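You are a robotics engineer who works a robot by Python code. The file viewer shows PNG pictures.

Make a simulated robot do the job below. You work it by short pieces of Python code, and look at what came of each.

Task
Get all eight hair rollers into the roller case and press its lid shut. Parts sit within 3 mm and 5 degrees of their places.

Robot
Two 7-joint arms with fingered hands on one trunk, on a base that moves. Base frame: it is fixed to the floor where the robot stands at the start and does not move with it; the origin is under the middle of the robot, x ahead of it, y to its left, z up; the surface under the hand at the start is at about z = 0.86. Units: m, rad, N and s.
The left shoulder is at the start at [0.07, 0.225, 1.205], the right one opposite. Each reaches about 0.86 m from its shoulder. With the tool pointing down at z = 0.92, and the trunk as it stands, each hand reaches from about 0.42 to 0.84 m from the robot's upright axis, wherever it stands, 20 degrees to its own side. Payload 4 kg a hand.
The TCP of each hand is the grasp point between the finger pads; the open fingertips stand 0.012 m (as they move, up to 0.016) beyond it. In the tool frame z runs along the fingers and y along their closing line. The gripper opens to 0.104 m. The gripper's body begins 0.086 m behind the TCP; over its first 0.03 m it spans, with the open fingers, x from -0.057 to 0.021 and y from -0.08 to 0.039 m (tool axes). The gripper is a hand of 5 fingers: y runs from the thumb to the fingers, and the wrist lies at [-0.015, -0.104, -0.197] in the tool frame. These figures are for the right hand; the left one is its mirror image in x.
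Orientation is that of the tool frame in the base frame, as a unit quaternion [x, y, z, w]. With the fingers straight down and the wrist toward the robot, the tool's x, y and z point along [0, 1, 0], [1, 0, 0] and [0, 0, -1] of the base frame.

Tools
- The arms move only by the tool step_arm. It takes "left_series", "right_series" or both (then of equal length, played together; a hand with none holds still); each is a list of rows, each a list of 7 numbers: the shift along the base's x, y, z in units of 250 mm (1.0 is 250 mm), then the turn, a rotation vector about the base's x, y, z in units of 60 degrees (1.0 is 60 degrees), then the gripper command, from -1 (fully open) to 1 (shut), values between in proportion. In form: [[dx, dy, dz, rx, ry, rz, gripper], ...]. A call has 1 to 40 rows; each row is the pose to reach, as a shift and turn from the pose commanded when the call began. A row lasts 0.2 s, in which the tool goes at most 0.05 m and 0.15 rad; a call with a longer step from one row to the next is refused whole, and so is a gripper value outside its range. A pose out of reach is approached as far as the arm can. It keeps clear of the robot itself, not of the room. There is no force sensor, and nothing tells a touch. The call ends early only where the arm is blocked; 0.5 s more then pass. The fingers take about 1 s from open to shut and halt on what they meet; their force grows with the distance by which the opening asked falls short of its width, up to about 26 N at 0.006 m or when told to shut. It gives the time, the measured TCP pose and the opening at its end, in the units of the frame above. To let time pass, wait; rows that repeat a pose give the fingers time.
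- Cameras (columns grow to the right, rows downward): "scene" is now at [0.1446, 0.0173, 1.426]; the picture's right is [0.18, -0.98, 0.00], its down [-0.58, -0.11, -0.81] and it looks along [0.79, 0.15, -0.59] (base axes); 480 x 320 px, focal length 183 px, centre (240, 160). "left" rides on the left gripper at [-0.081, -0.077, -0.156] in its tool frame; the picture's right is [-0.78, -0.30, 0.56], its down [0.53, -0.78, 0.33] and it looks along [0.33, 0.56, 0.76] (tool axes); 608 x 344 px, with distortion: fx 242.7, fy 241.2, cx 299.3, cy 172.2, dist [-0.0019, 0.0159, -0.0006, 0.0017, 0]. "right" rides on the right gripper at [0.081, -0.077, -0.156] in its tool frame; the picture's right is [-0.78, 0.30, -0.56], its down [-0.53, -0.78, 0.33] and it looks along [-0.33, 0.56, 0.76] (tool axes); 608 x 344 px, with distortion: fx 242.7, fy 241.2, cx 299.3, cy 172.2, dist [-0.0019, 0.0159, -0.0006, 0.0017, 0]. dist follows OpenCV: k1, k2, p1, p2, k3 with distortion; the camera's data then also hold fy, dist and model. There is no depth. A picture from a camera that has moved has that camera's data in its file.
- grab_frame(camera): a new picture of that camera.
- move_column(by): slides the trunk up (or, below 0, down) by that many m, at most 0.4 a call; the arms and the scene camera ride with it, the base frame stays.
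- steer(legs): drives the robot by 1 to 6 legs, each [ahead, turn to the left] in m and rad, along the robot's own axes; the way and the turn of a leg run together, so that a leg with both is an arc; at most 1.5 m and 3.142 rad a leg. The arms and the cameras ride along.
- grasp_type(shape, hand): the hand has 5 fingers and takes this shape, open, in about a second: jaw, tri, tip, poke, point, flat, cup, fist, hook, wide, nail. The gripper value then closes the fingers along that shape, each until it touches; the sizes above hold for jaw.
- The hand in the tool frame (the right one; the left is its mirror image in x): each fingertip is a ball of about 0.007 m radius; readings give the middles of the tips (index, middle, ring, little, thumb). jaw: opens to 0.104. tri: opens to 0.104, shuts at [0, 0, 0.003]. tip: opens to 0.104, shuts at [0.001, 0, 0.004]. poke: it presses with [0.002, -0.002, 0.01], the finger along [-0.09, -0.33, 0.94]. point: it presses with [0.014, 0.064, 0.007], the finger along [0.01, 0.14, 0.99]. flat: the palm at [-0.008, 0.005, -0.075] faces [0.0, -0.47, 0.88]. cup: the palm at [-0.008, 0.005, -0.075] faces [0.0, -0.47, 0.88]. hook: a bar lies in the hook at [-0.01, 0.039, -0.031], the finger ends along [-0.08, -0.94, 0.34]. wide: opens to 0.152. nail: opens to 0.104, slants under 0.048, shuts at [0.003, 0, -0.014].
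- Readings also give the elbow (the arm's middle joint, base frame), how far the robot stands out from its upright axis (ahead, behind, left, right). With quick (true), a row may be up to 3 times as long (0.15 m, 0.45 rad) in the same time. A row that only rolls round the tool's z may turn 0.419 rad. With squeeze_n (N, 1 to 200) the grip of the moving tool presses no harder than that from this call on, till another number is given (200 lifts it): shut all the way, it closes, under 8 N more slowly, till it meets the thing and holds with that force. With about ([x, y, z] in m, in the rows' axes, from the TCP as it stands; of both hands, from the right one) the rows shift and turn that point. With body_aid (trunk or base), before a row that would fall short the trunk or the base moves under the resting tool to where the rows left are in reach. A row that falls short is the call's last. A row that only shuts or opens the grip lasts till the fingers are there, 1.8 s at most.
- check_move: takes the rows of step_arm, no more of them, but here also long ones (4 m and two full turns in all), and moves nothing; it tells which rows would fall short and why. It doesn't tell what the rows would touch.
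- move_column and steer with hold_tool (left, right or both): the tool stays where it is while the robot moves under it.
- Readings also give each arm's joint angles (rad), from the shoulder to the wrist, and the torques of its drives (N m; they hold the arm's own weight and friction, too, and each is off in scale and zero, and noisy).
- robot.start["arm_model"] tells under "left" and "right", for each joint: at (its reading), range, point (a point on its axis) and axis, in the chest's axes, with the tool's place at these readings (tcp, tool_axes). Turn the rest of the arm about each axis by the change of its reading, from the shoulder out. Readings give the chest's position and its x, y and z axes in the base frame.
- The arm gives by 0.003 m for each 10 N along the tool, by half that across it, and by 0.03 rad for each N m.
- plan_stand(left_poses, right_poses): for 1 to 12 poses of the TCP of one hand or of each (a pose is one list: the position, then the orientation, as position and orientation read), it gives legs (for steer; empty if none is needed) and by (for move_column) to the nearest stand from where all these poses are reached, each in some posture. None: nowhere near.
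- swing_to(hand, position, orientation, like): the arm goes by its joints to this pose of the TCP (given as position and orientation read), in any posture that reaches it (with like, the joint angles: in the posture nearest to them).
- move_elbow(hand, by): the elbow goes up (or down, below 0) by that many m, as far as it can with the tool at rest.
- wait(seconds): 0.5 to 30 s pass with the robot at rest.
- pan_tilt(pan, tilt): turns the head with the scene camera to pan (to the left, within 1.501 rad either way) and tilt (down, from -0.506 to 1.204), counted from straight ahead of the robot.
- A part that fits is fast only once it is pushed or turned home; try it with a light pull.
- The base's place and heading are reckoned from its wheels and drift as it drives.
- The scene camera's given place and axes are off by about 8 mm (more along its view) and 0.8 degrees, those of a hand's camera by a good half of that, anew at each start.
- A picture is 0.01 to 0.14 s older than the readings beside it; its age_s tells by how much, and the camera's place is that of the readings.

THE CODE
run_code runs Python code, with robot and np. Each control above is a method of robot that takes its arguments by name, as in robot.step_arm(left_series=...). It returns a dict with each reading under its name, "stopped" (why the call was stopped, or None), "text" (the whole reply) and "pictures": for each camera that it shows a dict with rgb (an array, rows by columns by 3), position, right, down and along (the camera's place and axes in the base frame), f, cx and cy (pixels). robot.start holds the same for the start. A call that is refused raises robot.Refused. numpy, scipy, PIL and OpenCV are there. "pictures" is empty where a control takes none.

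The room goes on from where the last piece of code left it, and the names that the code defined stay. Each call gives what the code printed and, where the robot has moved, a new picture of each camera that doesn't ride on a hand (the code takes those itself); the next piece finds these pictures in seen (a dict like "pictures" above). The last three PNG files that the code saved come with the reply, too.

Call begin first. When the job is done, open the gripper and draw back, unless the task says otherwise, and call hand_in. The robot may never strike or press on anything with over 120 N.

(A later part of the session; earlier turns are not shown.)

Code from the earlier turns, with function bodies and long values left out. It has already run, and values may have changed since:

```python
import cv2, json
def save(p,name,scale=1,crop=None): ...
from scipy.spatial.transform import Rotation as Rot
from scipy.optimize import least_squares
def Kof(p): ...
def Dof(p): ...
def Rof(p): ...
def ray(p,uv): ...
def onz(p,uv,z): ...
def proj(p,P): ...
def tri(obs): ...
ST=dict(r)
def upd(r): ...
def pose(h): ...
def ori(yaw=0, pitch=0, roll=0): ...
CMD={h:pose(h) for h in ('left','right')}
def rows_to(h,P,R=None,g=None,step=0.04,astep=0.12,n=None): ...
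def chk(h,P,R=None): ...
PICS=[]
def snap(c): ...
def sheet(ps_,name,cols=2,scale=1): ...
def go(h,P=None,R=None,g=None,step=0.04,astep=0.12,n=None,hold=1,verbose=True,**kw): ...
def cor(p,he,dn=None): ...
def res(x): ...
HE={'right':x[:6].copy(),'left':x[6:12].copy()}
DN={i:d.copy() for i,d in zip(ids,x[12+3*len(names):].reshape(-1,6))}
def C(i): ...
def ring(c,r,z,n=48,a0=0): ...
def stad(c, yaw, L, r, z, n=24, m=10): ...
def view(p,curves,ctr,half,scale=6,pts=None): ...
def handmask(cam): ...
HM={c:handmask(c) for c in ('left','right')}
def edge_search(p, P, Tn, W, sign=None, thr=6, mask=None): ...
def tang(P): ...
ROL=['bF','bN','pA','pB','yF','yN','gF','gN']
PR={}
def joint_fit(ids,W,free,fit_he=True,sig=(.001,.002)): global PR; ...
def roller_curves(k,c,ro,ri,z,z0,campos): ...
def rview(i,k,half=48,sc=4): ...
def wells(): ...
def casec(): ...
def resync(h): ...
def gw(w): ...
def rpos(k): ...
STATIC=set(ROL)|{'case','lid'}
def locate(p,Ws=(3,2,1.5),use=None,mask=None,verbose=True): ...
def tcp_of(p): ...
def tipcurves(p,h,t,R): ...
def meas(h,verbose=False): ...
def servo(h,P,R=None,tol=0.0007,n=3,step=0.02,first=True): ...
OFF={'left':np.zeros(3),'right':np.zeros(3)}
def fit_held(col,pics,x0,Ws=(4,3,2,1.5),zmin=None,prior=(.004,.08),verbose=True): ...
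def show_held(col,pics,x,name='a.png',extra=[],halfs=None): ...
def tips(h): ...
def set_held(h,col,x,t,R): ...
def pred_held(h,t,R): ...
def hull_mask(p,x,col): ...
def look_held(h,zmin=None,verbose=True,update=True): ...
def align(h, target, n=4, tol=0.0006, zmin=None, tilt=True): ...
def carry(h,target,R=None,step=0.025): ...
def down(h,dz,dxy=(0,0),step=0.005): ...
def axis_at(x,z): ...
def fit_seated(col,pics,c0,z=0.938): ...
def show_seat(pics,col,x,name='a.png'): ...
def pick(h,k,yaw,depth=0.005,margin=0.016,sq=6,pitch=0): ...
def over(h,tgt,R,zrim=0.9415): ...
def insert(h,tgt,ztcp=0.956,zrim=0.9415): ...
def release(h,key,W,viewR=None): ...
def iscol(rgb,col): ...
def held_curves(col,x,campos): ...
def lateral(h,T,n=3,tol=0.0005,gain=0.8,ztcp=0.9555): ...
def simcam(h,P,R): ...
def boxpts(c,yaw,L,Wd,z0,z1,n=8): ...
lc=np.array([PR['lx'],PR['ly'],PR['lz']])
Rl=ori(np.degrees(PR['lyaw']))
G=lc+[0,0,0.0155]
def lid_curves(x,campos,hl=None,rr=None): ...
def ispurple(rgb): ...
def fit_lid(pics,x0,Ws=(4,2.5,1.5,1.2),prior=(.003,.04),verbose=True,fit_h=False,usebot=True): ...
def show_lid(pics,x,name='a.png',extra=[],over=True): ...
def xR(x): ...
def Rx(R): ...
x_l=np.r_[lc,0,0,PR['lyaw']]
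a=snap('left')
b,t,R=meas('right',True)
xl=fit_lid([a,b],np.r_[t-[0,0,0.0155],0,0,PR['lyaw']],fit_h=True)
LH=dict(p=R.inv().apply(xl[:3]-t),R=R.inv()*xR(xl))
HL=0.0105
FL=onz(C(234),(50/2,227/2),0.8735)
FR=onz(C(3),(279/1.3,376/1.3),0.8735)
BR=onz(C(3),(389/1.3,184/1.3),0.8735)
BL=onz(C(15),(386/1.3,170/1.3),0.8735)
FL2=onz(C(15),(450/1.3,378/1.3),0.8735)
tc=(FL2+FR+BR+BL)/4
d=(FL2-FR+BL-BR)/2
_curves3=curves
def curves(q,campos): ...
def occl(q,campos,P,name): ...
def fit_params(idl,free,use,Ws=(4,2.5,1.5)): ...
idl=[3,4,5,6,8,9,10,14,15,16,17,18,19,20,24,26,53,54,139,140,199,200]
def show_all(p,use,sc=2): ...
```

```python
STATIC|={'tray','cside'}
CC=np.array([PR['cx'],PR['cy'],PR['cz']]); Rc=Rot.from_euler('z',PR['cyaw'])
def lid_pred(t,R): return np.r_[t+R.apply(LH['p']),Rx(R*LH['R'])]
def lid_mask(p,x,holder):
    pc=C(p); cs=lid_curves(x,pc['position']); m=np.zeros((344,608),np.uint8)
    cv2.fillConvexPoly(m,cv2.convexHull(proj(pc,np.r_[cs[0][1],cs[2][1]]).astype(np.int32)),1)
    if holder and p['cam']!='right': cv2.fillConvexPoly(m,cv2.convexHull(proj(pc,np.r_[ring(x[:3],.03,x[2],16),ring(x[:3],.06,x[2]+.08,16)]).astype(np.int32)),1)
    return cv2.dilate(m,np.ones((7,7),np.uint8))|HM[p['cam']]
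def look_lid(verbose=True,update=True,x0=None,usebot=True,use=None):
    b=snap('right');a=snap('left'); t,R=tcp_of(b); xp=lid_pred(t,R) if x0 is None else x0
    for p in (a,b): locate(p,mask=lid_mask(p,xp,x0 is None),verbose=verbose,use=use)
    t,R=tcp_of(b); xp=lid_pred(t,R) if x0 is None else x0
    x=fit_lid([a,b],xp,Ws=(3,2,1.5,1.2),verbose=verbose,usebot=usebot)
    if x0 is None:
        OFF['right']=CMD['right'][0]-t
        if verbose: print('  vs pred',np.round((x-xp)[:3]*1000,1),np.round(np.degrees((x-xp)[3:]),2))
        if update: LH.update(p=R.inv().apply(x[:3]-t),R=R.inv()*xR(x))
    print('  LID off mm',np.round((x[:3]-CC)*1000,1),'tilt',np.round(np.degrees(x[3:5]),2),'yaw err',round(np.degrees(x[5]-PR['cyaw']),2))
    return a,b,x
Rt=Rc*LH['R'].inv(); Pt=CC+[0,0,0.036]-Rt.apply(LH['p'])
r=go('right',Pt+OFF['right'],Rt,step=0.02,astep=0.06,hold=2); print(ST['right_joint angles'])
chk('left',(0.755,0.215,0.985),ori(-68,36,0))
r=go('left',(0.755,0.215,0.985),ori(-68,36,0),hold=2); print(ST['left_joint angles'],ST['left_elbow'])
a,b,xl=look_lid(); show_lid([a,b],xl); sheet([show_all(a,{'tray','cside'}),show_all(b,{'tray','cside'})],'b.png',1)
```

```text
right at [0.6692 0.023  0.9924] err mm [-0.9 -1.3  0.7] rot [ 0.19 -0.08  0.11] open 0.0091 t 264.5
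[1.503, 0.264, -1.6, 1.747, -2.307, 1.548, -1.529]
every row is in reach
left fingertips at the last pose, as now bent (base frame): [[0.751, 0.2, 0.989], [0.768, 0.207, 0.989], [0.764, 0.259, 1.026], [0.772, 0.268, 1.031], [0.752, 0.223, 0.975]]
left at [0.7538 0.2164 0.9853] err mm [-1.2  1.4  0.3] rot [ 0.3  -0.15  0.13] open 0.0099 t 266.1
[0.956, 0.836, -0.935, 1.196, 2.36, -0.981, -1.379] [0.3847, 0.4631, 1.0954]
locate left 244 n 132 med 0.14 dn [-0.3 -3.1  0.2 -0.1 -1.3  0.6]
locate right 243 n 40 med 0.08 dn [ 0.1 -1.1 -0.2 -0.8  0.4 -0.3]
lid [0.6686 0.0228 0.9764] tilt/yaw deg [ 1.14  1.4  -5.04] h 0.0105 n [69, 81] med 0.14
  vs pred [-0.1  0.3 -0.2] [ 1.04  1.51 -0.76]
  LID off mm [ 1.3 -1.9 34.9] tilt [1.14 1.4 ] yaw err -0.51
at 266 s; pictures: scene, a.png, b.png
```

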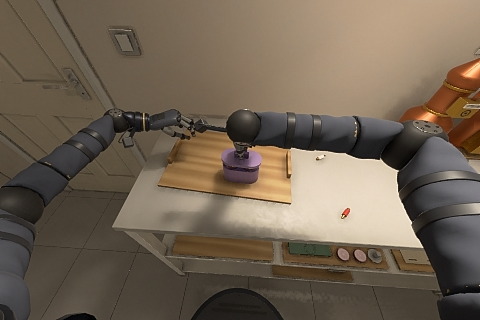

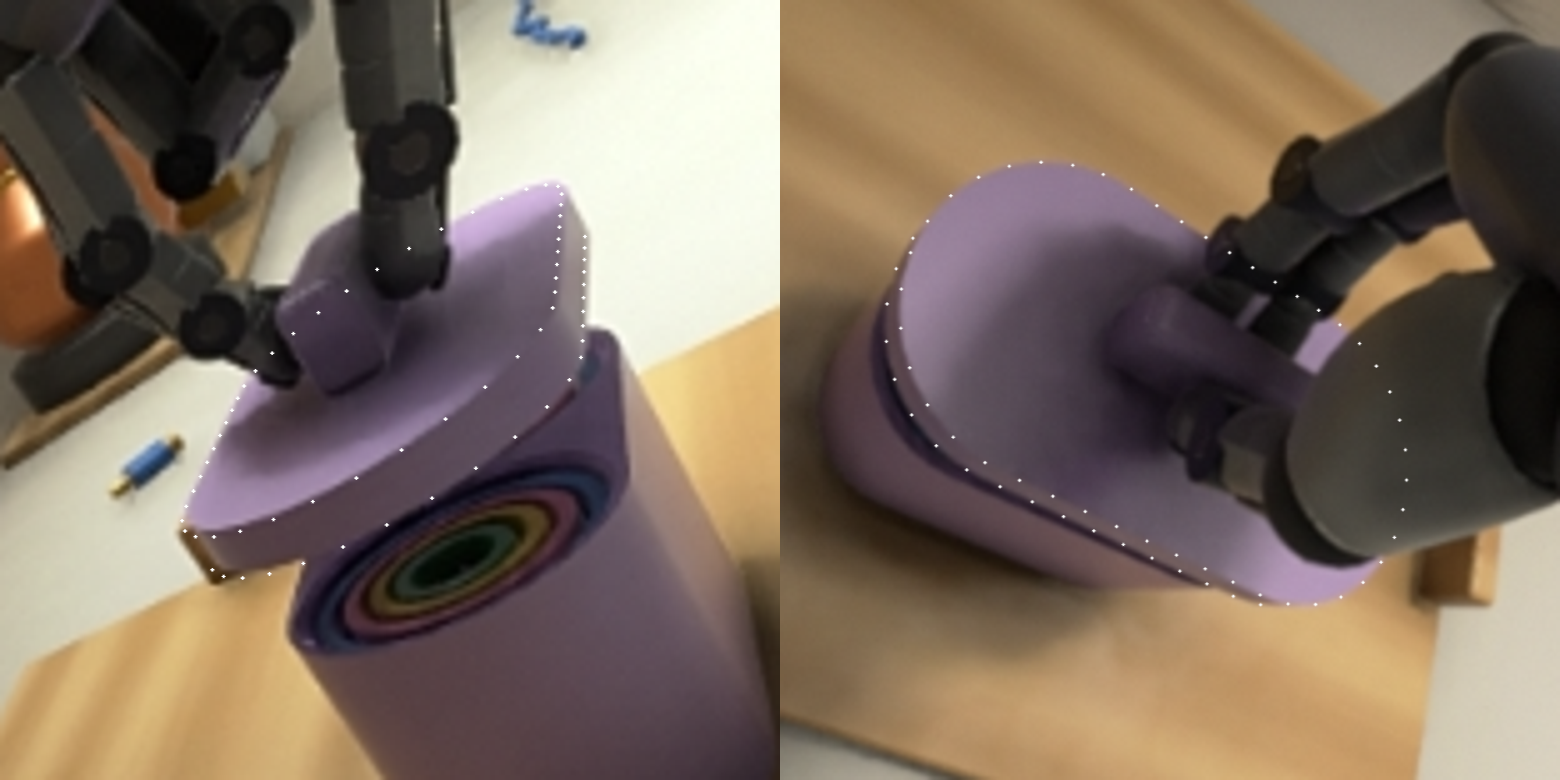

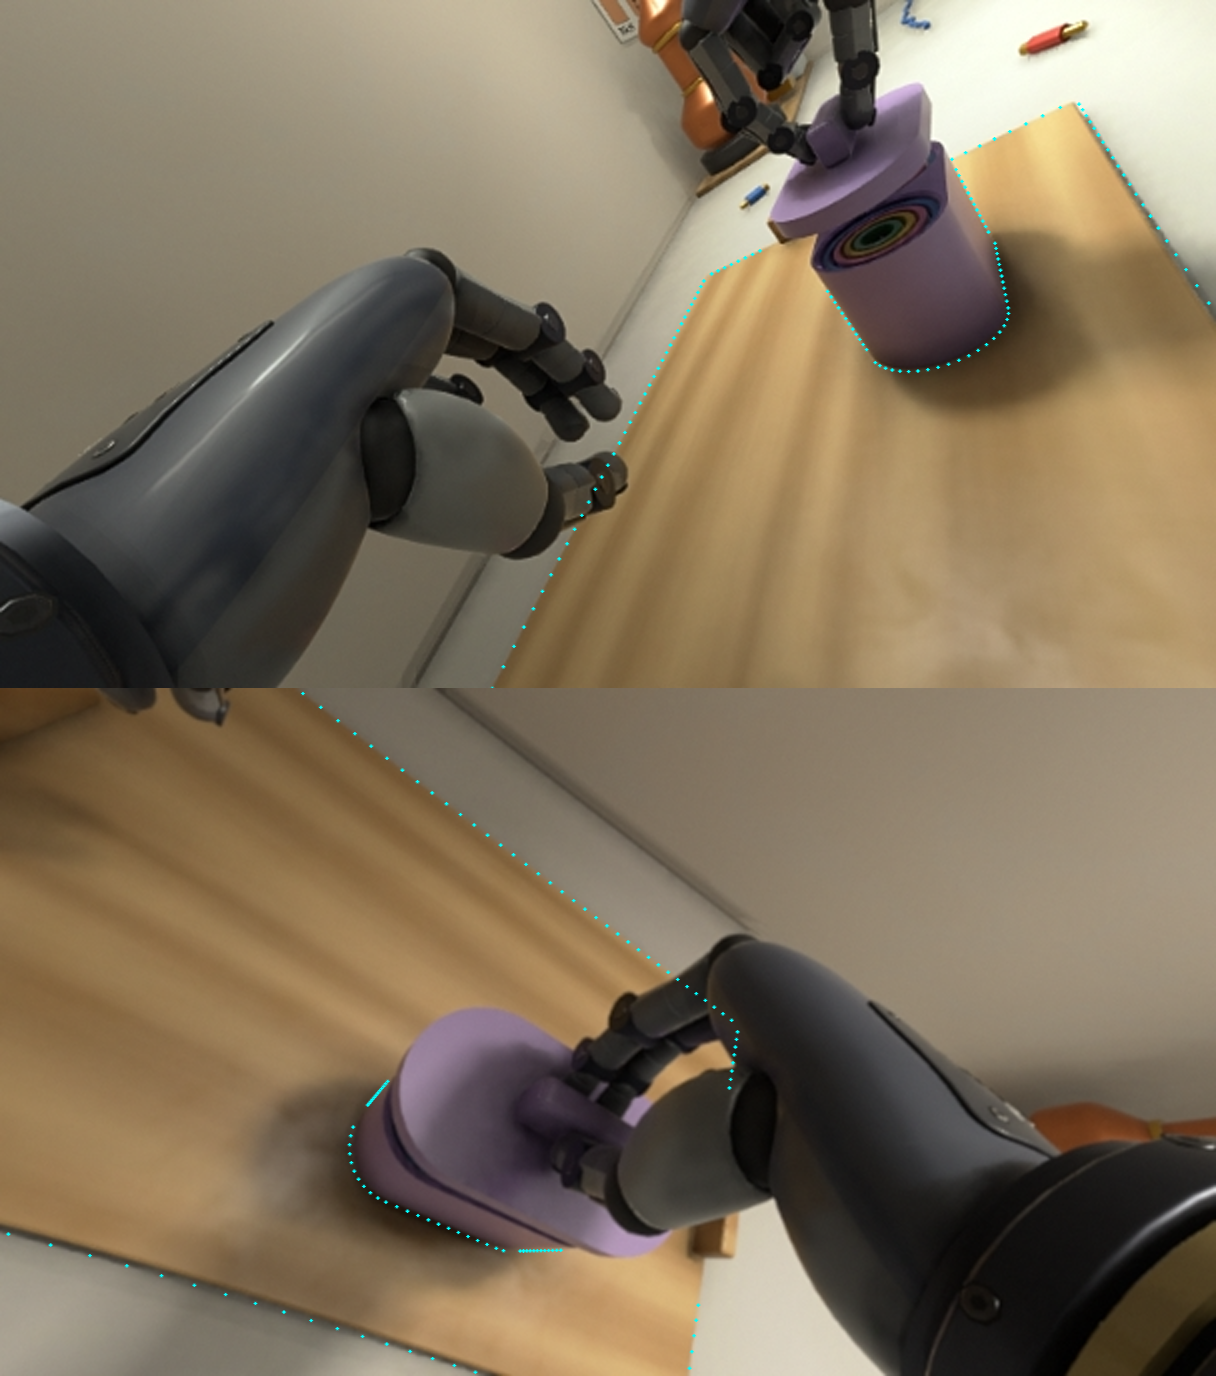

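```python
def joint_lid(pics,x0,Ws=(3,2,1.5,1.2),holder=True,use=None,usebot=True,prior=(.004,.05),freecase=False,verbose=True):
    use=STATIC if use is None else use
    x=np.array(x0,float); dn=[DN.get(p['id'],np.zeros(6)).copy() for p in pics]; dc=np.zeros(3); cc0=np.array([PR['cx'],PR['cy'],0])
    def mvc(P,dc): return cc0+Rot.from_euler('z',dc[2]).apply(P-cc0)+[dc[0],dc[1],0]
    for W in Ws:
        obs=[]; dbg=[]
        for p,d in zip(pics,dn):
            pc=cor(p,HE[p['cam']],d); m=lid_mask(p,x,holder); rgb=pc['rgb']
            px=lambda u,n,d_:(lambda ii:rgb[ii[:,1],ii[:,0]])(np.clip(np.nan_to_num(u+n*d_).round().astype(int),0,[607,343]))
            S=[[],[],[],[]]
            for nm,P,T,N,sg,vis in curves(PR,pc['position']):
                if nm not in use or not vis.any(): continue
                isc=nm!='tray'; P1=mvc(P,dc) if isc else P
                u,n,ok=edge_search(pc,(P1,T),N,W,sg,thr=3.5,mask=m); ok&=vis&~occl(PR,pc['position'],P,nm)
                S[0].append(P[ok]);S[1].append(u[ok]);S[2].append(n[ok]);S[3].append(np.full(ok.sum(),isc))
            S=[np.concatenate(s_) for s_ in S]
            U=[];Nn=[];OK=[]
            for nm,P,T,N,sg,vis in lid_curves(x,pc['position']):
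                u,n,ok=edge_search(pc,(P,T),N,W if nm!='bot' else min(W,2),sg,thr=3); ok&=vis&ispurple2(px(u,n,-2))
                if nm=='far': ok&=(px(u,n,2.5).astype(float).sum(1)>200)
                if nm=='bot' and not usebot: ok&=False
                U.append(u);Nn.append(n);OK.append(ok)
            ok=np.concatenate(OK); obs.append((S,np.concatenate(U)[ok],np.concatenate(Nn)[ok],ok,pc['position'])); dbg.append(np.r_[S[1],np.concatenate(U)[ok]])
        def f(v):
            o=[]
            for j,(p,(S,u,n,ok,cp)) in enumerate(zip(pics,obs)):
                d=v[9+6*j:15+6*j]; pc=cor(p,HE[p['cam']],d)
                P=np.where(S[3][:,None],mvc(S[0],v[6:9]),S[0]) if len(S[0]) else S[0]
                if len(P): o.append(((proj(pc,P)-S[1])*S[2]).sum(1)/(.3*W))
                o.append(((proj(pc,np.concatenate([c[1] for c in lid_curves(v[:6],cp)])[ok])-u)*n).sum(1)/(.3*W))
            pr=[v[9+6*j:15+6*j]/np.array([.0007]*3+[.0012]*3) for j in range(len(pics))]
            return np.r_[np.concatenate(o),np.concatenate(pr),(v[:3]-x0[:3])/prior[0],(v[3:6]-x0[3:6])/prior[1],v[6:9]/(np.array([.003,.003,.03]) if freecase else 1e-5)]
        npri=6*len(pics)+9
        def loss(z):
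            rho=np.array([np.log1p(z),1/(1+z),-1/(1+z)**2]); rho[0,-npri:]=z[-npri:]; rho[1,-npri:]=1; rho[2,-npri:]=0; return rho
        s=least_squares(f,np.r_[x,dc,np.concatenate(dn)],x_scale=np.r_[[.001]*3,[.02]*3,.001,.001,.02,[.001]*6*len(pics)],loss=loss,max_nfev=15)
        x=s.x[:6]; dc=s.x[6:9]; dn=[s.x[9+6*j:15+6*j] for j in range(len(pics))]
        for p,d in zip(pics,dn): DN[p['id']]=d.copy()
    if verbose:
        sd=np.sqrt(np.diag(np.linalg.inv(s.jac.T@s.jac)))
        print('  joint n',[(len(o[0][0]),len(o[1])) for o in obs],'med',round(np.median(np.abs(s.fun[:-npri]))*.3*W,2),'dn',[np.round(d*1000,1).tolist() for d in dn],'sd',np.round(sd[:3]*1000,2),np.round(np.degrees(sd[3:6]),2))
        if freecase: print('  case moved mm',np.round(dc[:2]*1000,2),'deg',round(np.degrees(dc[2]),2))
    global DBG; DBG=dbg
    return x,dc
def ispurple2(rgb):
    r,g,b=[rgb[...,i].astype(float)+2 for i in range(3)]; return (r>g*1.08)&(b>g*0.93)
def rep(x,dc=np.zeros(3)): print('  LID off mm',np.round((x[:3]-CC-[dc[0],dc[1],0])*1000,1),'tilt',np.round(np.degrees(x[3:5]),2),'yaw err',round(np.degrees(x[5]-PR['cyaw']-dc[2]),2))
for p in (a,b): DN[p['id']]=np.zeros(6)
xl,dc=joint_lid([a,b],xl); rep(xl)
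xl2,dc=joint_lid([a,b],xl,freecase=True); rep(xl2,dc)
xl,dc=joint_lid([a,b],xl); 
def show_dbg(pics,x,name):
    ims=[]
    for p,d in zip(pics,DBG):
        pc=C(p); ctr=x[:3]-[0,0,.02]; h_=100; u,v=proj(pc,ctr)[0]; x0=int(round(u-h_));y0=int(round(v-h_))
        im=view(pc,[np.concatenate([c[1][c[5]] for c in lid_curves(x,pc['position'])])],ctr,h_,4)
        for q in (d-[x0,y0]+.5)*4-.5: cv2.circle(im,(int(q[0]*16),int(q[1]*16)),16,(255,0,0),-1,cv2.LINE_AA,4)
        ims.append(im)
    sheet(ims,name,2)
show_dbg([a,b],xl,'a.png')
```

```text
joint n [(155, 87), (50, 86)] med 0.12 dn [[-0.5, -0.3, 1.2, -0.2, 1.0, 0.3], [-1.1, 0.1, 0.7, -1.1, -0.0, -0.2]] sd [0.1  0.34 0.16] [0.09 0.14 0.11]
  LID off mm [ 0.2 -0.8 35.8] tilt [1.14 0.88] yaw err -0.47
  joint n [(162, 87), (53, 86)] med 0.13 dn [[0.6, -0.8, 0.7, -0.4, 1.9, 0.3], [0.1, -0.3, 0.2, -1.3, 1.3, 0.2]] sd [0.14 0.39 0.18] [0.11 0.15 0.11]
  case moved mm [1.08 0.03] deg 0.01
  LID off mm [ 0.3 -1.1 35.5] tilt [1.17 0.98] yaw err -0.42
  joint n [(155, 87), (50, 86)] med 0.12 dn [[-0.5, -0.3, 1.2, -0.2, 1.0, 0.2], [-1.1, 0.1, 0.7, -1.2, -0.1, -0.2]] sd [0.1  0.34 0.16] [0.09 0.14 0.11]
at 266 s; pictures: a.png
```

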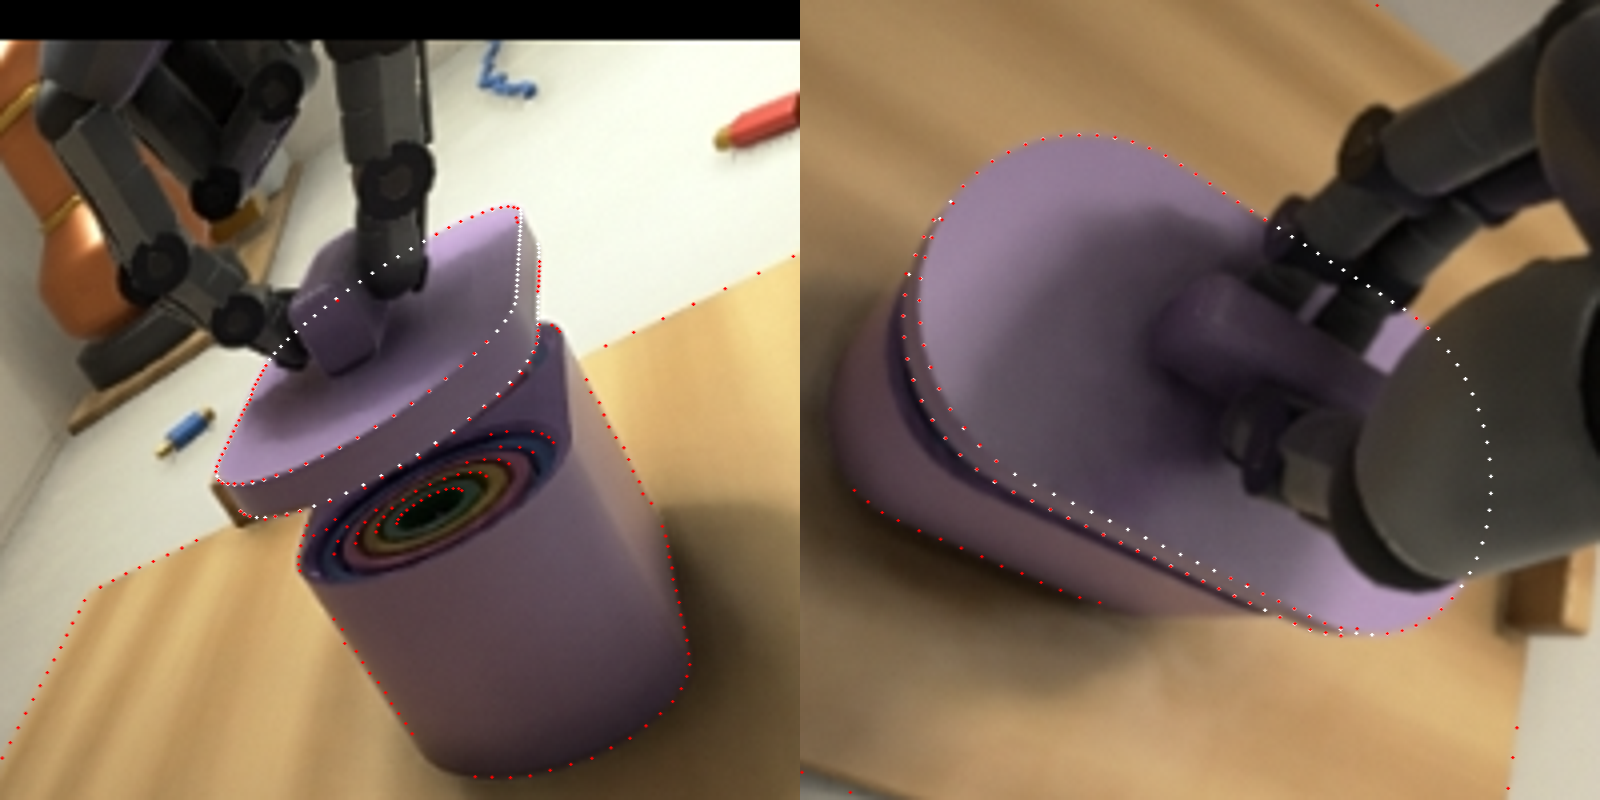

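```python
def look_lid(verbose=True,x0=None,usebot=True,freecase=False,use=None,extra=[]):
    b=snap('right');a=snap('left'); t,R=tcp_of(b); xp=lid_pred(t,R) if x0 is None else x0
    x,dc=joint_lid([a,b]+extra,xp,holder=x0 is None,verbose=verbose,usebot=usebot,freecase=freecase,use=use)
    t,R=tcp_of(b)
    if x0 is None:
        OFF['right']=CMD['right'][0]-t; xp=lid_pred(t,R)
        print('  in-hand change',np.round((x-xp)[:3]*1000,1),np.round(np.degrees((x-xp)[3:]),2))
        LH.update(p=R.inv().apply(x[:3]-t),R=R.inv()*xR(x))
    rep(x,dc); return a,b,x
def lid_to(x,dz,gain=1.0,rot=True,step=0.005,dxy=(0,0)):
    P,R=CMD['right']; t=P-OFF['right']; dR=Rc*xR(x).inv(); dR=Rot.from_rotvec(dR.as_rotvec()*(gain if rot else 0))
    e=x[:3]-(CC+[dxy[0],dxy[1],dz]); e[:2]*=gain
    r=go('right',x[:3]+dR.apply(t-x[:3])-e+OFF['right'],dR*R,step=step,hold=2,verbose=False); assert not r['bad']
t,R=tcp_of(b); LH.update(p=R.inv().apply(xl[:3]-t),R=R.inv()*xR(xl)); OFF['right']=CMD['right'][0]-t
lid_to(xl,0.018); a,b,xl=look_lid()
lid_to(xl,0.0145,gain=0.7); a,b,xl=look_lid()
show_dbg([a,b],xl,'a.png')
```

```text
joint n [(112, 70), (49, 63)] med 0.18 dn [[-0.0, -0.7, 0.2, -1.5, -0.5, -0.2], [0.1, 0.1, 0.7, -0.6, -0.0, -0.1]] sd [0.12 0.4  0.22] [0.12 0.19 0.14]
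  in-hand change [ 0.2 -0.1 -0.4] [-0.2  -0.26 -0.07]
  LID off mm [ 1.   1.1 16.9] tilt [-0.1   0.14] yaw err -0.14
  joint n [(111, 73), (50, 70)] med 0.17 dn [[-0.1, -0.9, 0.2, -1.3, -0.5, 0.6], [1.7, 0.3, -0.8, -0.3, -0.0, -0.7]] sd [0.13 0.38 0.22] [0.11 0.19 0.14]
  in-hand change [ 0.   0.  -0.1] [ 0.1   0.09 -0.09]
  LID off mm [ 0.1  0.1 15.5] tilt [ 0.02 -0.31] yaw err -0.18
at 268 s; pictures: scene, a.png
```

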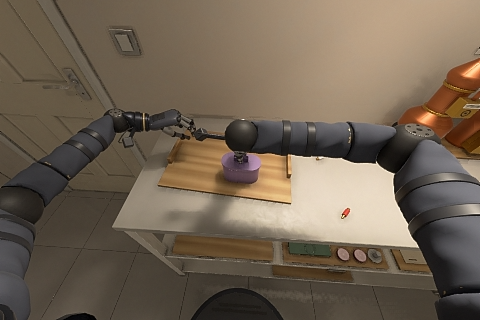

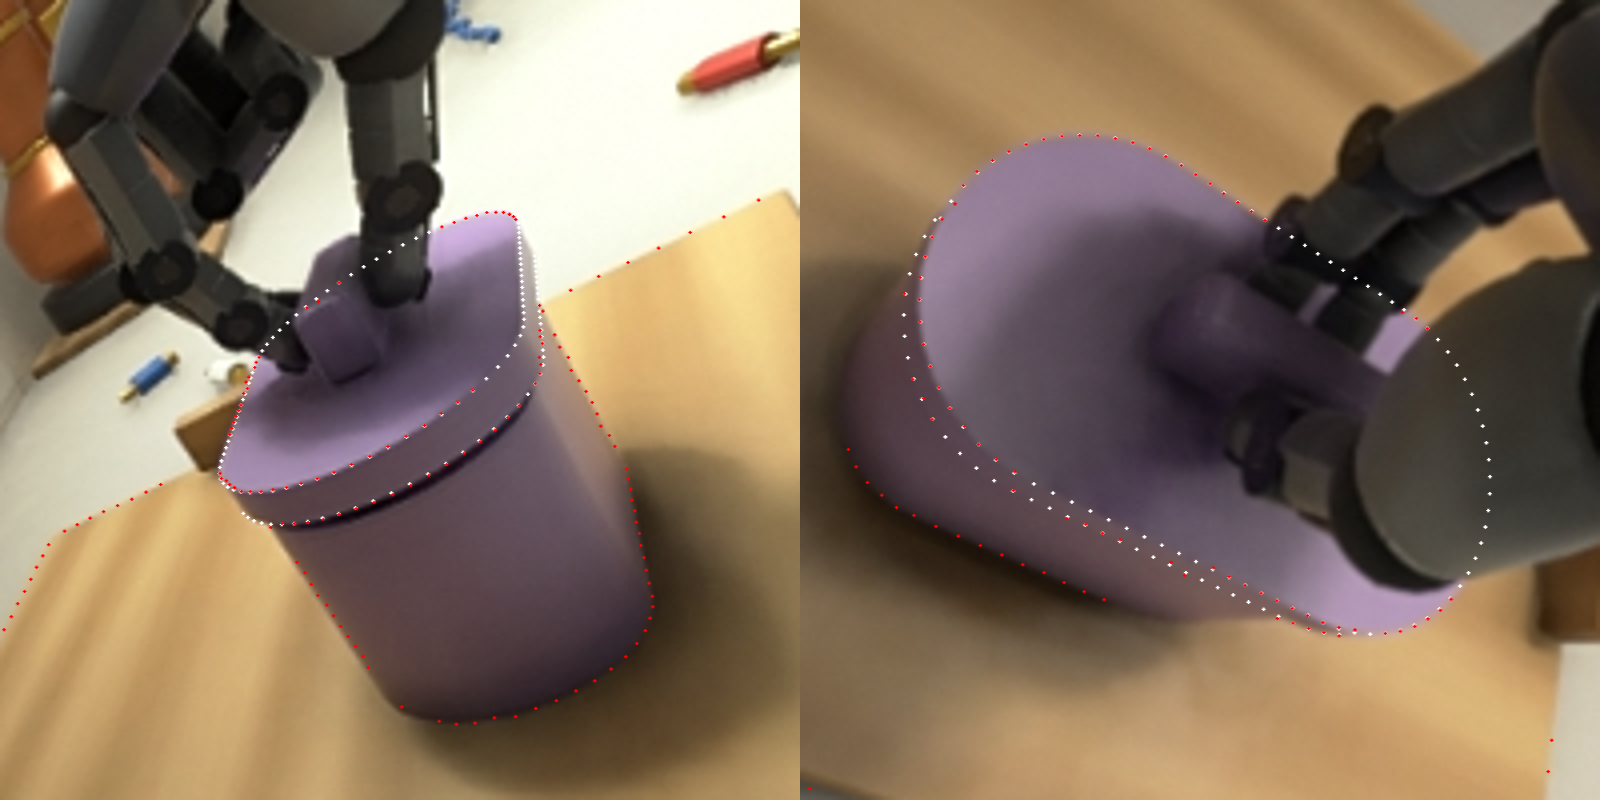

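```python
a_prev=a
chk('left',(0.63,0.21,0.96),ori(-38,36,0))
r=go('left',(0.63,0.21,0.96),ori(-38,36,0),step=0.02,astep=0.08,hold=2); print(ST['left_joint angles'],ST['left_elbow'])
a,b,xl=look_lid()
show_dbg([a,b],xl,'a.png')
x2,dc=joint_lid([a,b],xl,freecase=True); rep(x2,dc)
x2,dc=joint_lid([a,b,a_prev],xl); rep(x2,dc)
save(a,'b.png',2)
```

```text
every row is in reach
left fingertips at the last pose, as now bent (base frame): [[0.634, 0.195, 0.964], [0.645, 0.209, 0.964], [0.616, 0.253, 1.001], [0.618, 0.264, 1.006], [0.623, 0.215, 0.95]]
left at [0.6295 0.2102 0.9599] err mm [-0.5  0.2 -0.1] rot [ 0.12 -0.21 -0.2 ] open 0.0099 t 270.4
[1.189, 1.339, -1.716, 2.096, 2.251, 0.185, -0.983] [0.2755, 0.5444, 1.1796]
  joint n [(103, 102), (48, 63)] med 0.19 dn [[-0.3, 1.3, 1.5, -1.0, -0.0, -0.5], [1.5, 0.5, -0.4, -0.3, 0.6, -0.2]] sd [0.14 0.17 0.17] [0.11 0.16 0.15]
  in-hand change [-0.2  0.   0.4] [-0.11 -0.46  0.21]
  LID off mm [-0.7  0.3 15.8] tilt [-0.1  -0.71] yaw err 0.06
  joint n [(103, 101), (46, 63)] med 0.15 dn [[-1.0, 0.6, 1.1, -1.6, -0.6, 0.7], [0.3, 0.4, -0.2, 0.4, -1.2, 0.3]] sd [0.21 0.36 0.17] [0.1  0.15 0.15]
  case moved mm [-1.09 -0.43] deg 0.55
  LID off mm [-0.8  0.7 15.8] tilt [-0.07 -0.7 ] yaw err -0.52
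  joint n [(98, 105), (51, 63), (108, 72)] med 0.19 dn [[-0.0, 1.4, 1.6, -0.5, 0.4, -1.5], [1.8, 0.5, -0.4, -0.2, 1.4, -0.3], [-0.4, -1.1, 0.3, -1.2, -1.0, 0.4]] sd [0.12 0.17 0.13] [0.08 0.14 0.13]
  LID off mm [-0.4  0.3 15.8] tilt [-0.02 -0.64] yaw err 0.04
at 270 s; pictures: scene, a.png, b.png
```

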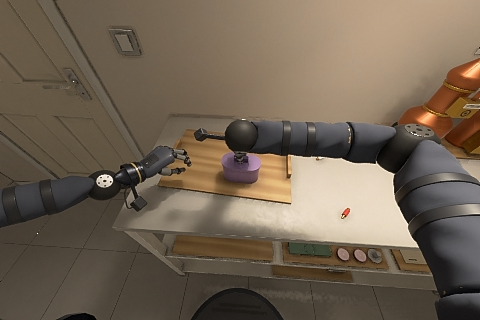

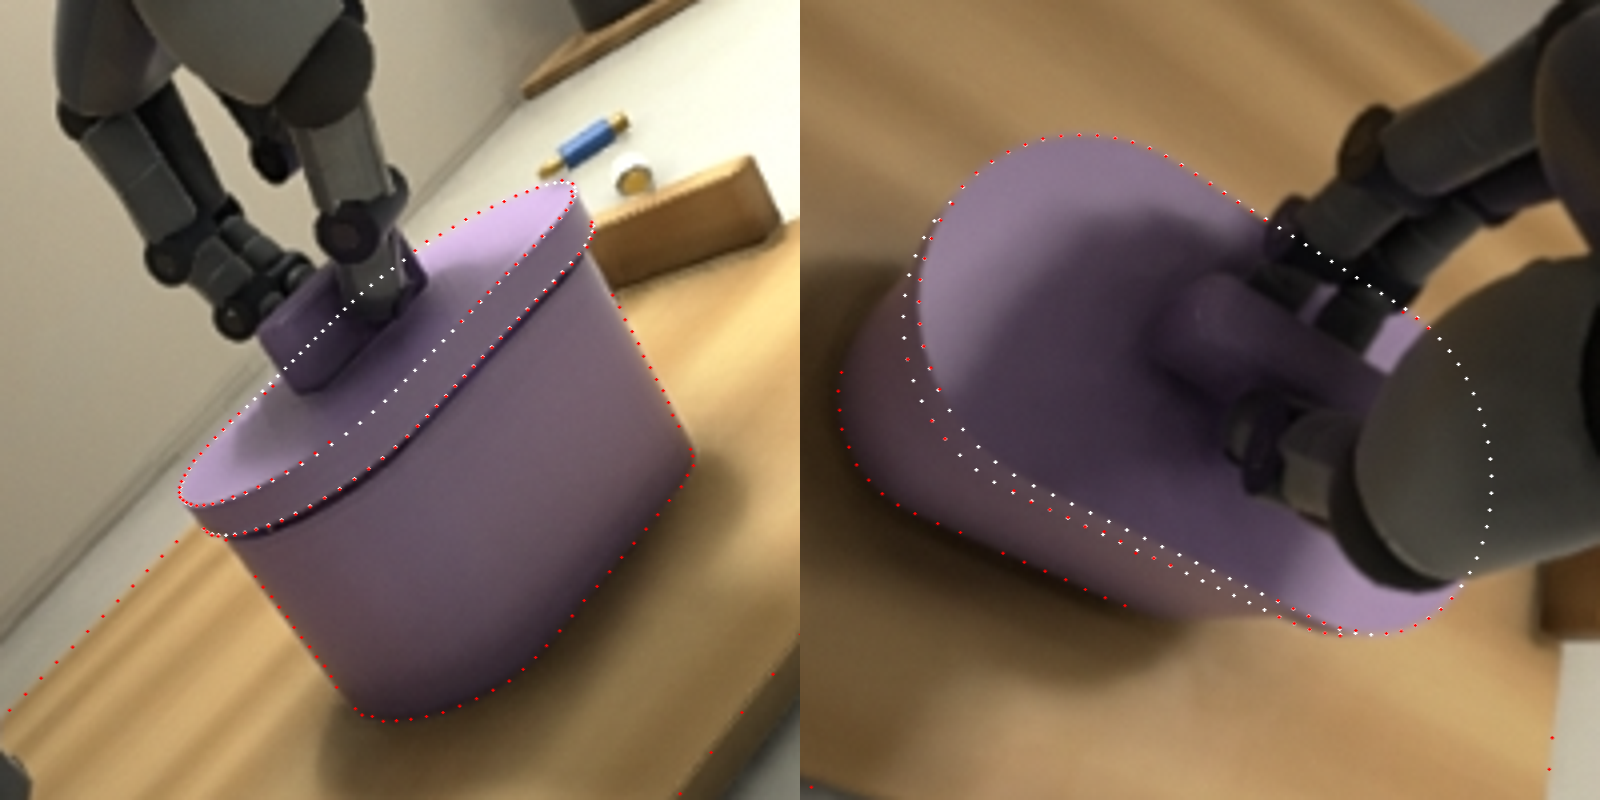

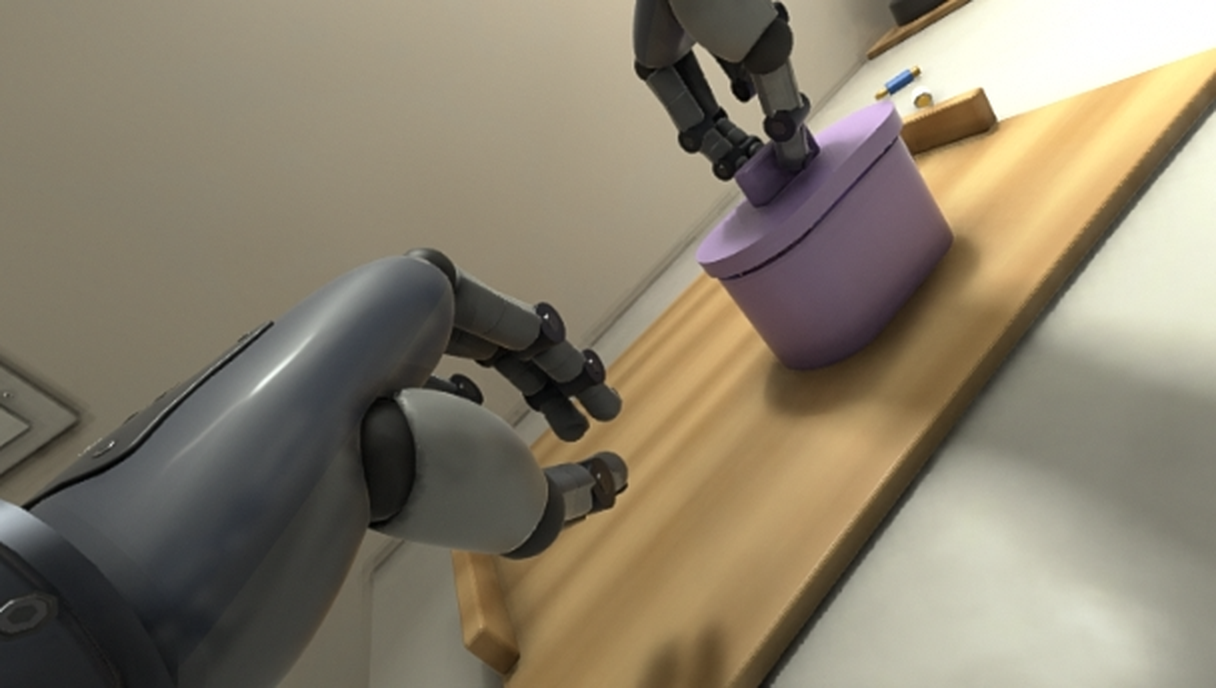

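```python
def tq(): return np.array(ST['right_joint torques'])
xl=x2; t,R=tcp_of(b); LH.update(p=R.inv().apply(xl[:3]-t),R=R.inv()*xR(xl)); OFF['right']=CMD['right'][0]-t
lid_to(xl,0.0125,gain=0.7,step=0.002); a,b,xl=look_lid(verbose=False); print(tq(),CMD['right'][0]); tq0=tq()
for i in range(2):
    if np.linalg.norm((xl[:3]-CC)[:2])<0.0006: break
    lid_to(xl,0.0122,gain=0.6,step=0.002,rot=False); a,b,xl=look_lid(verbose=False); print(tq(),CMD['right'][0])
if np.linalg.norm((xl[:3]-CC)[:2])<0.0009:
    for i in range(2):
        down('right',0.0028,step=0.001); a,b,xl=look_lid(verbose=False); print(tq(),CMD['right'][0],pose('right')[0]); tips('right')
show_lid([a,b],xl,over=False)
```

```text
in-hand change [0. 0. 0.] [-0.1   0.31 -0.14]
  LID off mm [ 0.5  0.5 12.4] tilt [-0.2   0.08] yaw err -0.2
[16.56 -0.15  7.55  1.96 -0.74  0.07  0.06] [0.6694 0.0243 0.9683]
  in-hand change [ 0.  -0.1 -0.2] [ 0.06 -0.16  0.25]
  LID off mm [ 0.1 -0.3 12.2] tilt [-0.05 -0.01] yaw err 0.24
[15.95 -0.8   7.32  1.3  -0.69  0.01  0.06] [0.6691 0.024  0.9681]
  in-hand change [ 0.  0. -0.] [-0.    0.21  0.01]
  LID off mm [ 0.4 -0.1  9.3] tilt [-0.02  0.21] yaw err 0.14
[16.46 -0.58  7.58  1.53 -0.74  0.02  0.1 ] [0.6691 0.024  0.9653] [0.6705 0.025  0.9668]
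tips [[0.0096, 0.0102, 0.0039], [-0.0092, 0.0104, 0.0046], [-0.0005, -0.0151, 0.0028]] open 0.0093
  in-hand change [-0.  0.  0.] [-0.03  0.04 -0.  ]
  LID off mm [0.8 0.  6.3] tilt [-0.13  0.21] yaw err 0.08
[16.31 -0.53  7.6   1.61 -0.72  0.04  0.1 ] [0.6691 0.024  0.9625] [0.6697 0.0246 0.964 ]
tips [[0.0096, 0.0102, 0.0039], [-0.0092, 0.0104, 0.0046], [-0.0005, -0.0151, 0.0028]] open 0.0093
at 274 s; pictures: scene, a.png
```

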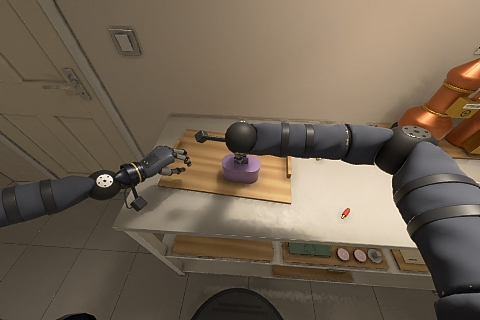

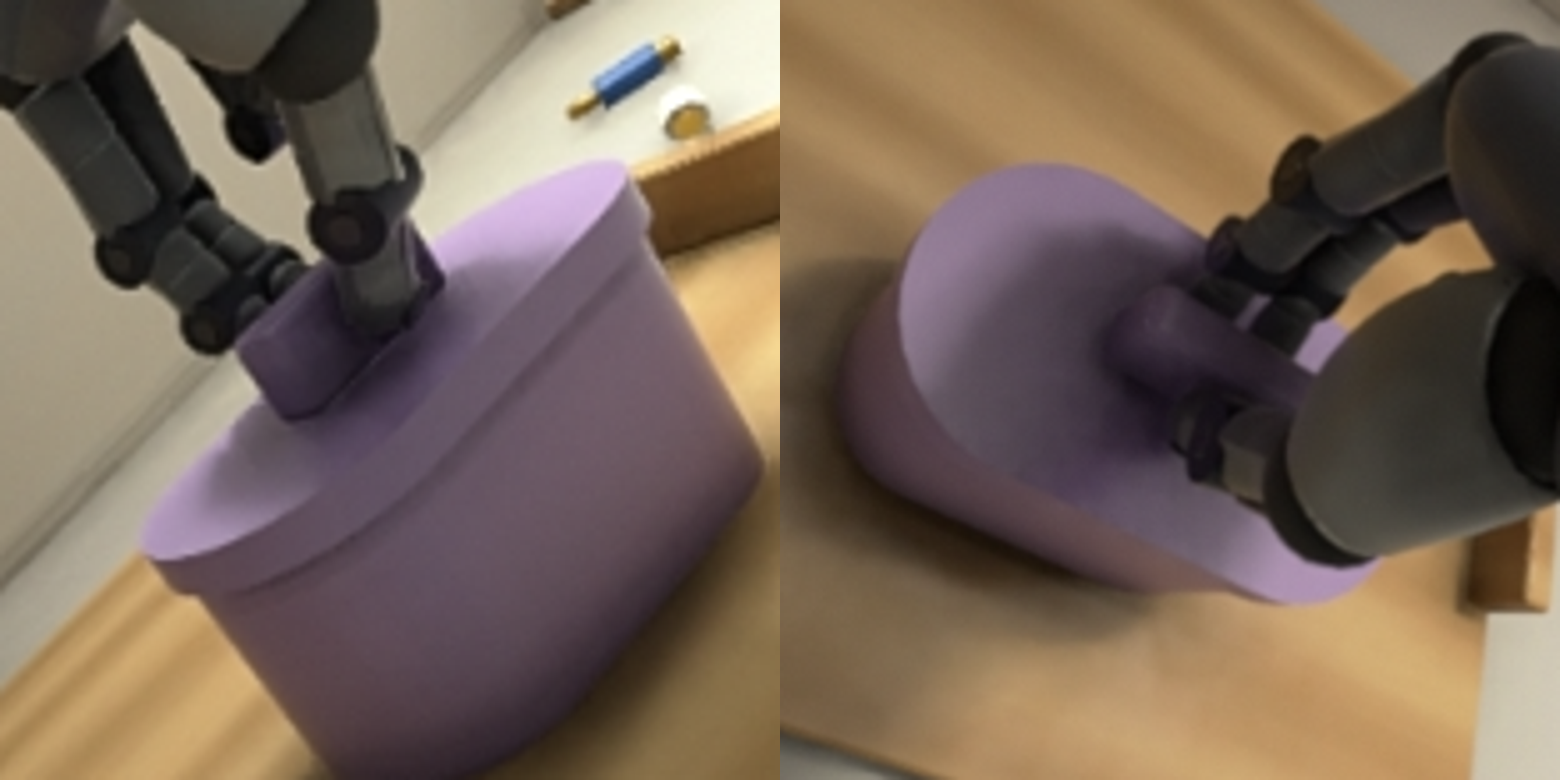

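```python
for i in range(3):
    down('right',0.002,(-0.0003,0) if i==0 else (0,0),step=0.001); a,b,xl=look_lid(verbose=False); print(tq(),CMD['right'][0],pose('right')[0]); tips('right')
    if tq()[0]<13: break
show_lid([a,b],xl,over=False)
```

```text
in-hand change [-0.  -0.  -0.1] [-0.   -0.17 -0.04]
  LID off mm [-0.  -0.5  3.8] tilt [-0.07  0.07] yaw err 0.13
[16.24  0.05  7.5   1.29 -0.71  0.1   0.05] [0.6688 0.024  0.9605] [0.6691 0.0247 0.9607]
tips [[0.0074, 0.0099, 0.0039], [-0.0092, 0.0104, 0.0046], [-0.0005, -0.0151, 0.0028]] open 0.0093
  in-hand change [-0.  -0.2  0.3] [-0.01  0.04 -0.04]
  LID off mm [-0.4 -0.2  2.7] tilt [-0.1   0.03] yaw err 0.01
[14.9  -0.3   6.39  1.56 -0.2  -0.17  0.03] [0.6688 0.024  0.9585] [0.6685 0.0258 0.96  ]
tips [[0.0074, 0.0099, 0.0039], [-0.0092, 0.0104, 0.0046], [-0.0006, -0.0149, 0.0027]] open 0.0094
  in-hand change [-0.3 -0.   0.9] [0.17 0.21 0.34]
  LID off mm [-0.5  0.1  3.2] tilt [0.1  0.18] yaw err 0.32
[13.38 -0.82  5.65  1.58  0.08 -0.09  0.02] [0.6688 0.024  0.9565] [0.6686 0.0259 0.9596]
tips [[0.0074, 0.0099, 0.0039], [-0.0092, 0.0104, 0.0046], [-0.0006, -0.0149, 0.0027]] open 0.0099
at 279 s; pictures: scene, a.png
```

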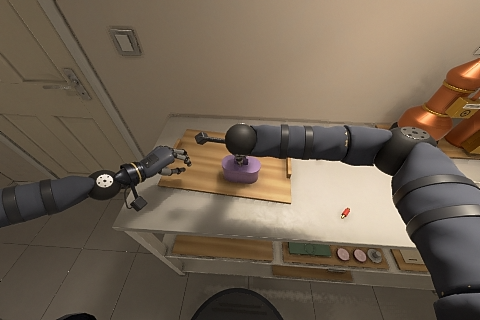

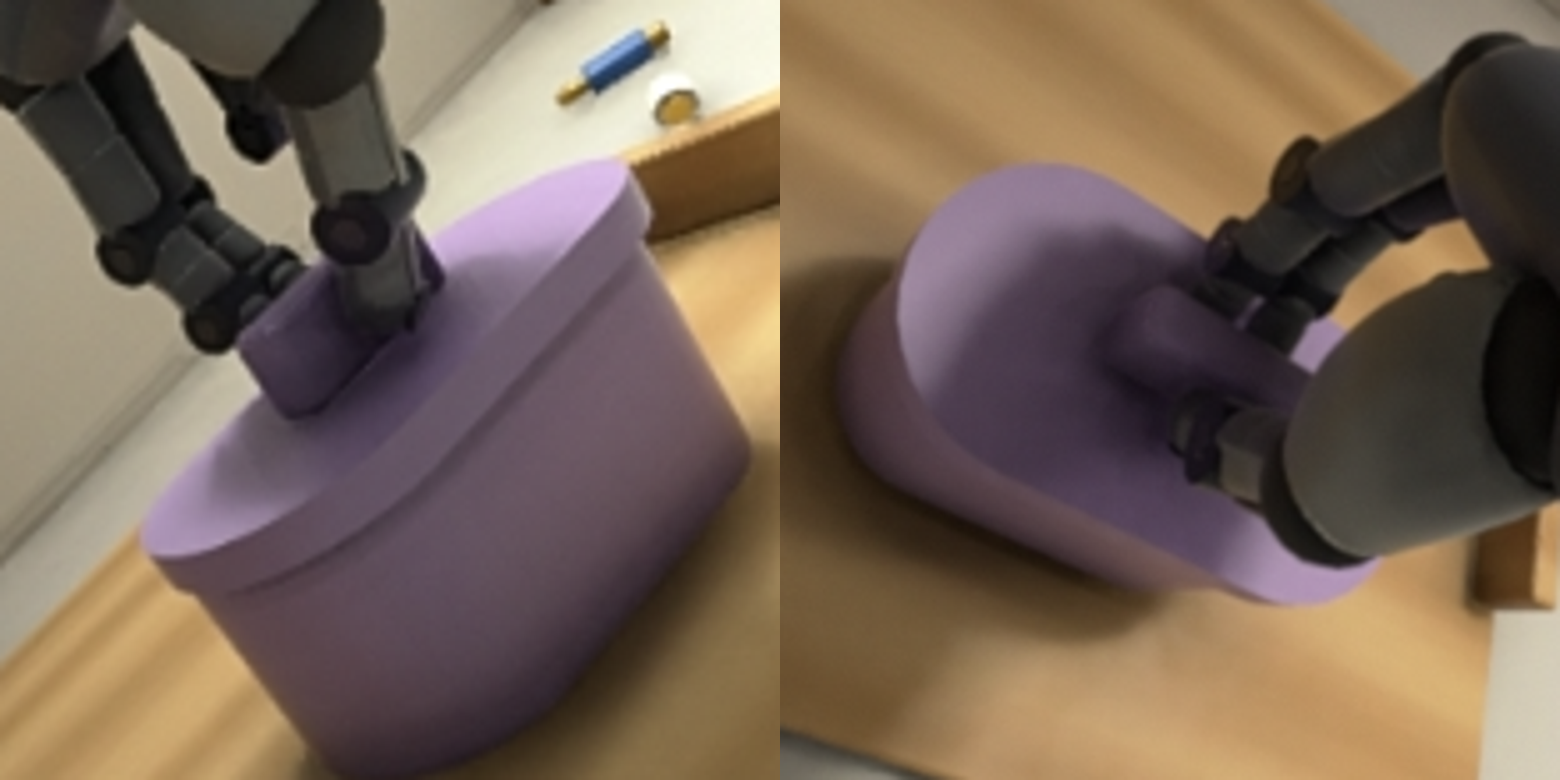

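```python
r=go('right',g=1.0,hold=2,squeeze_n=20,verbose=False); tips('right'); print(tq())
for i in range(5):
    r=go('right',CMD['right'][0]+[0,0,-0.0025],step=0.001,hold=2,verbose=False)
    a,b,xl=look_lid(verbose=False); F=(16.3-tq()[0])/0.48
    print('F~',round(F,1),tq(),CMD['right'][0],pose('right')[0]); tips('right')
    if F>27 or r['bad']: break
show_lid([a,b],xl,over=False)
```

```text
tips [[0.0084, 0.0091, 0.0044], [-0.0104, 0.0105, 0.0022], [-0.0009, -0.0143, 0.0015]] open 0.0095
[13.41 -0.91  5.72  1.66 -0.07 -0.09  0.08]
  in-hand change [-0.  -0.3  0.4] [-0.05  0.04  0.02]
  LID off mm [-0.5  0.1  3.2] tilt [0.09 0.16] yaw err 0.37
F~ 7.7 [12.62 -0.71  4.88  1.75  0.22 -0.16  0.  ] [0.6688 0.024  0.954 ] [0.6694 0.0254 0.9586]
tips [[0.0084, 0.0091, 0.0044], [-0.0104, 0.0105, 0.0022], [-0.0009, -0.0143, 0.0015]] open 0.0094
  in-hand change [ 0.1 -0.1  0.2] [-0.15  0.14 -0.08]
  LID off mm [-0.4 -0.   3.1] tilt [0.02 0.19] yaw err 0.3
F~ 11.1 [10.96  0.19  3.61  1.64  0.56 -0.07  0.02] [0.6688 0.024  0.9515] [0.6694 0.0254 0.9583]
tips [[0.0084, 0.0091, 0.0044], [-0.0104, 0.0105, 0.0022], [-0.0012, -0.0134, 0.0015]] open 0.0095
BAD/STOPPED None
right at [0.6678 0.0255 0.958 ] err mm [-1.   1.5  9. ] rot [ 0.46 -0.57  0.21] open 0.0094 t 282.6
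  in-hand change [ 0.  -0.2  0.3] [-0.1   0.06 -0.1 ]
  LID off mm [-0.3 -0.1  3.2] tilt [0.05 0.14] yaw err 0.32
F~ 15.6 [ 8.83 -0.63  1.89  1.26  1.05 -0.02  0.01] [0.6678 0.0255 0.958 ] [0.6678 0.0255 0.958 ]
tips [[0.0072, 0.0089, 0.0045], [-0.0095, 0.0104, 0.0035], [-0.0012, -0.0134, 0.0015]] open 0.0094
at 283 s; pictures: scene, a.png
```

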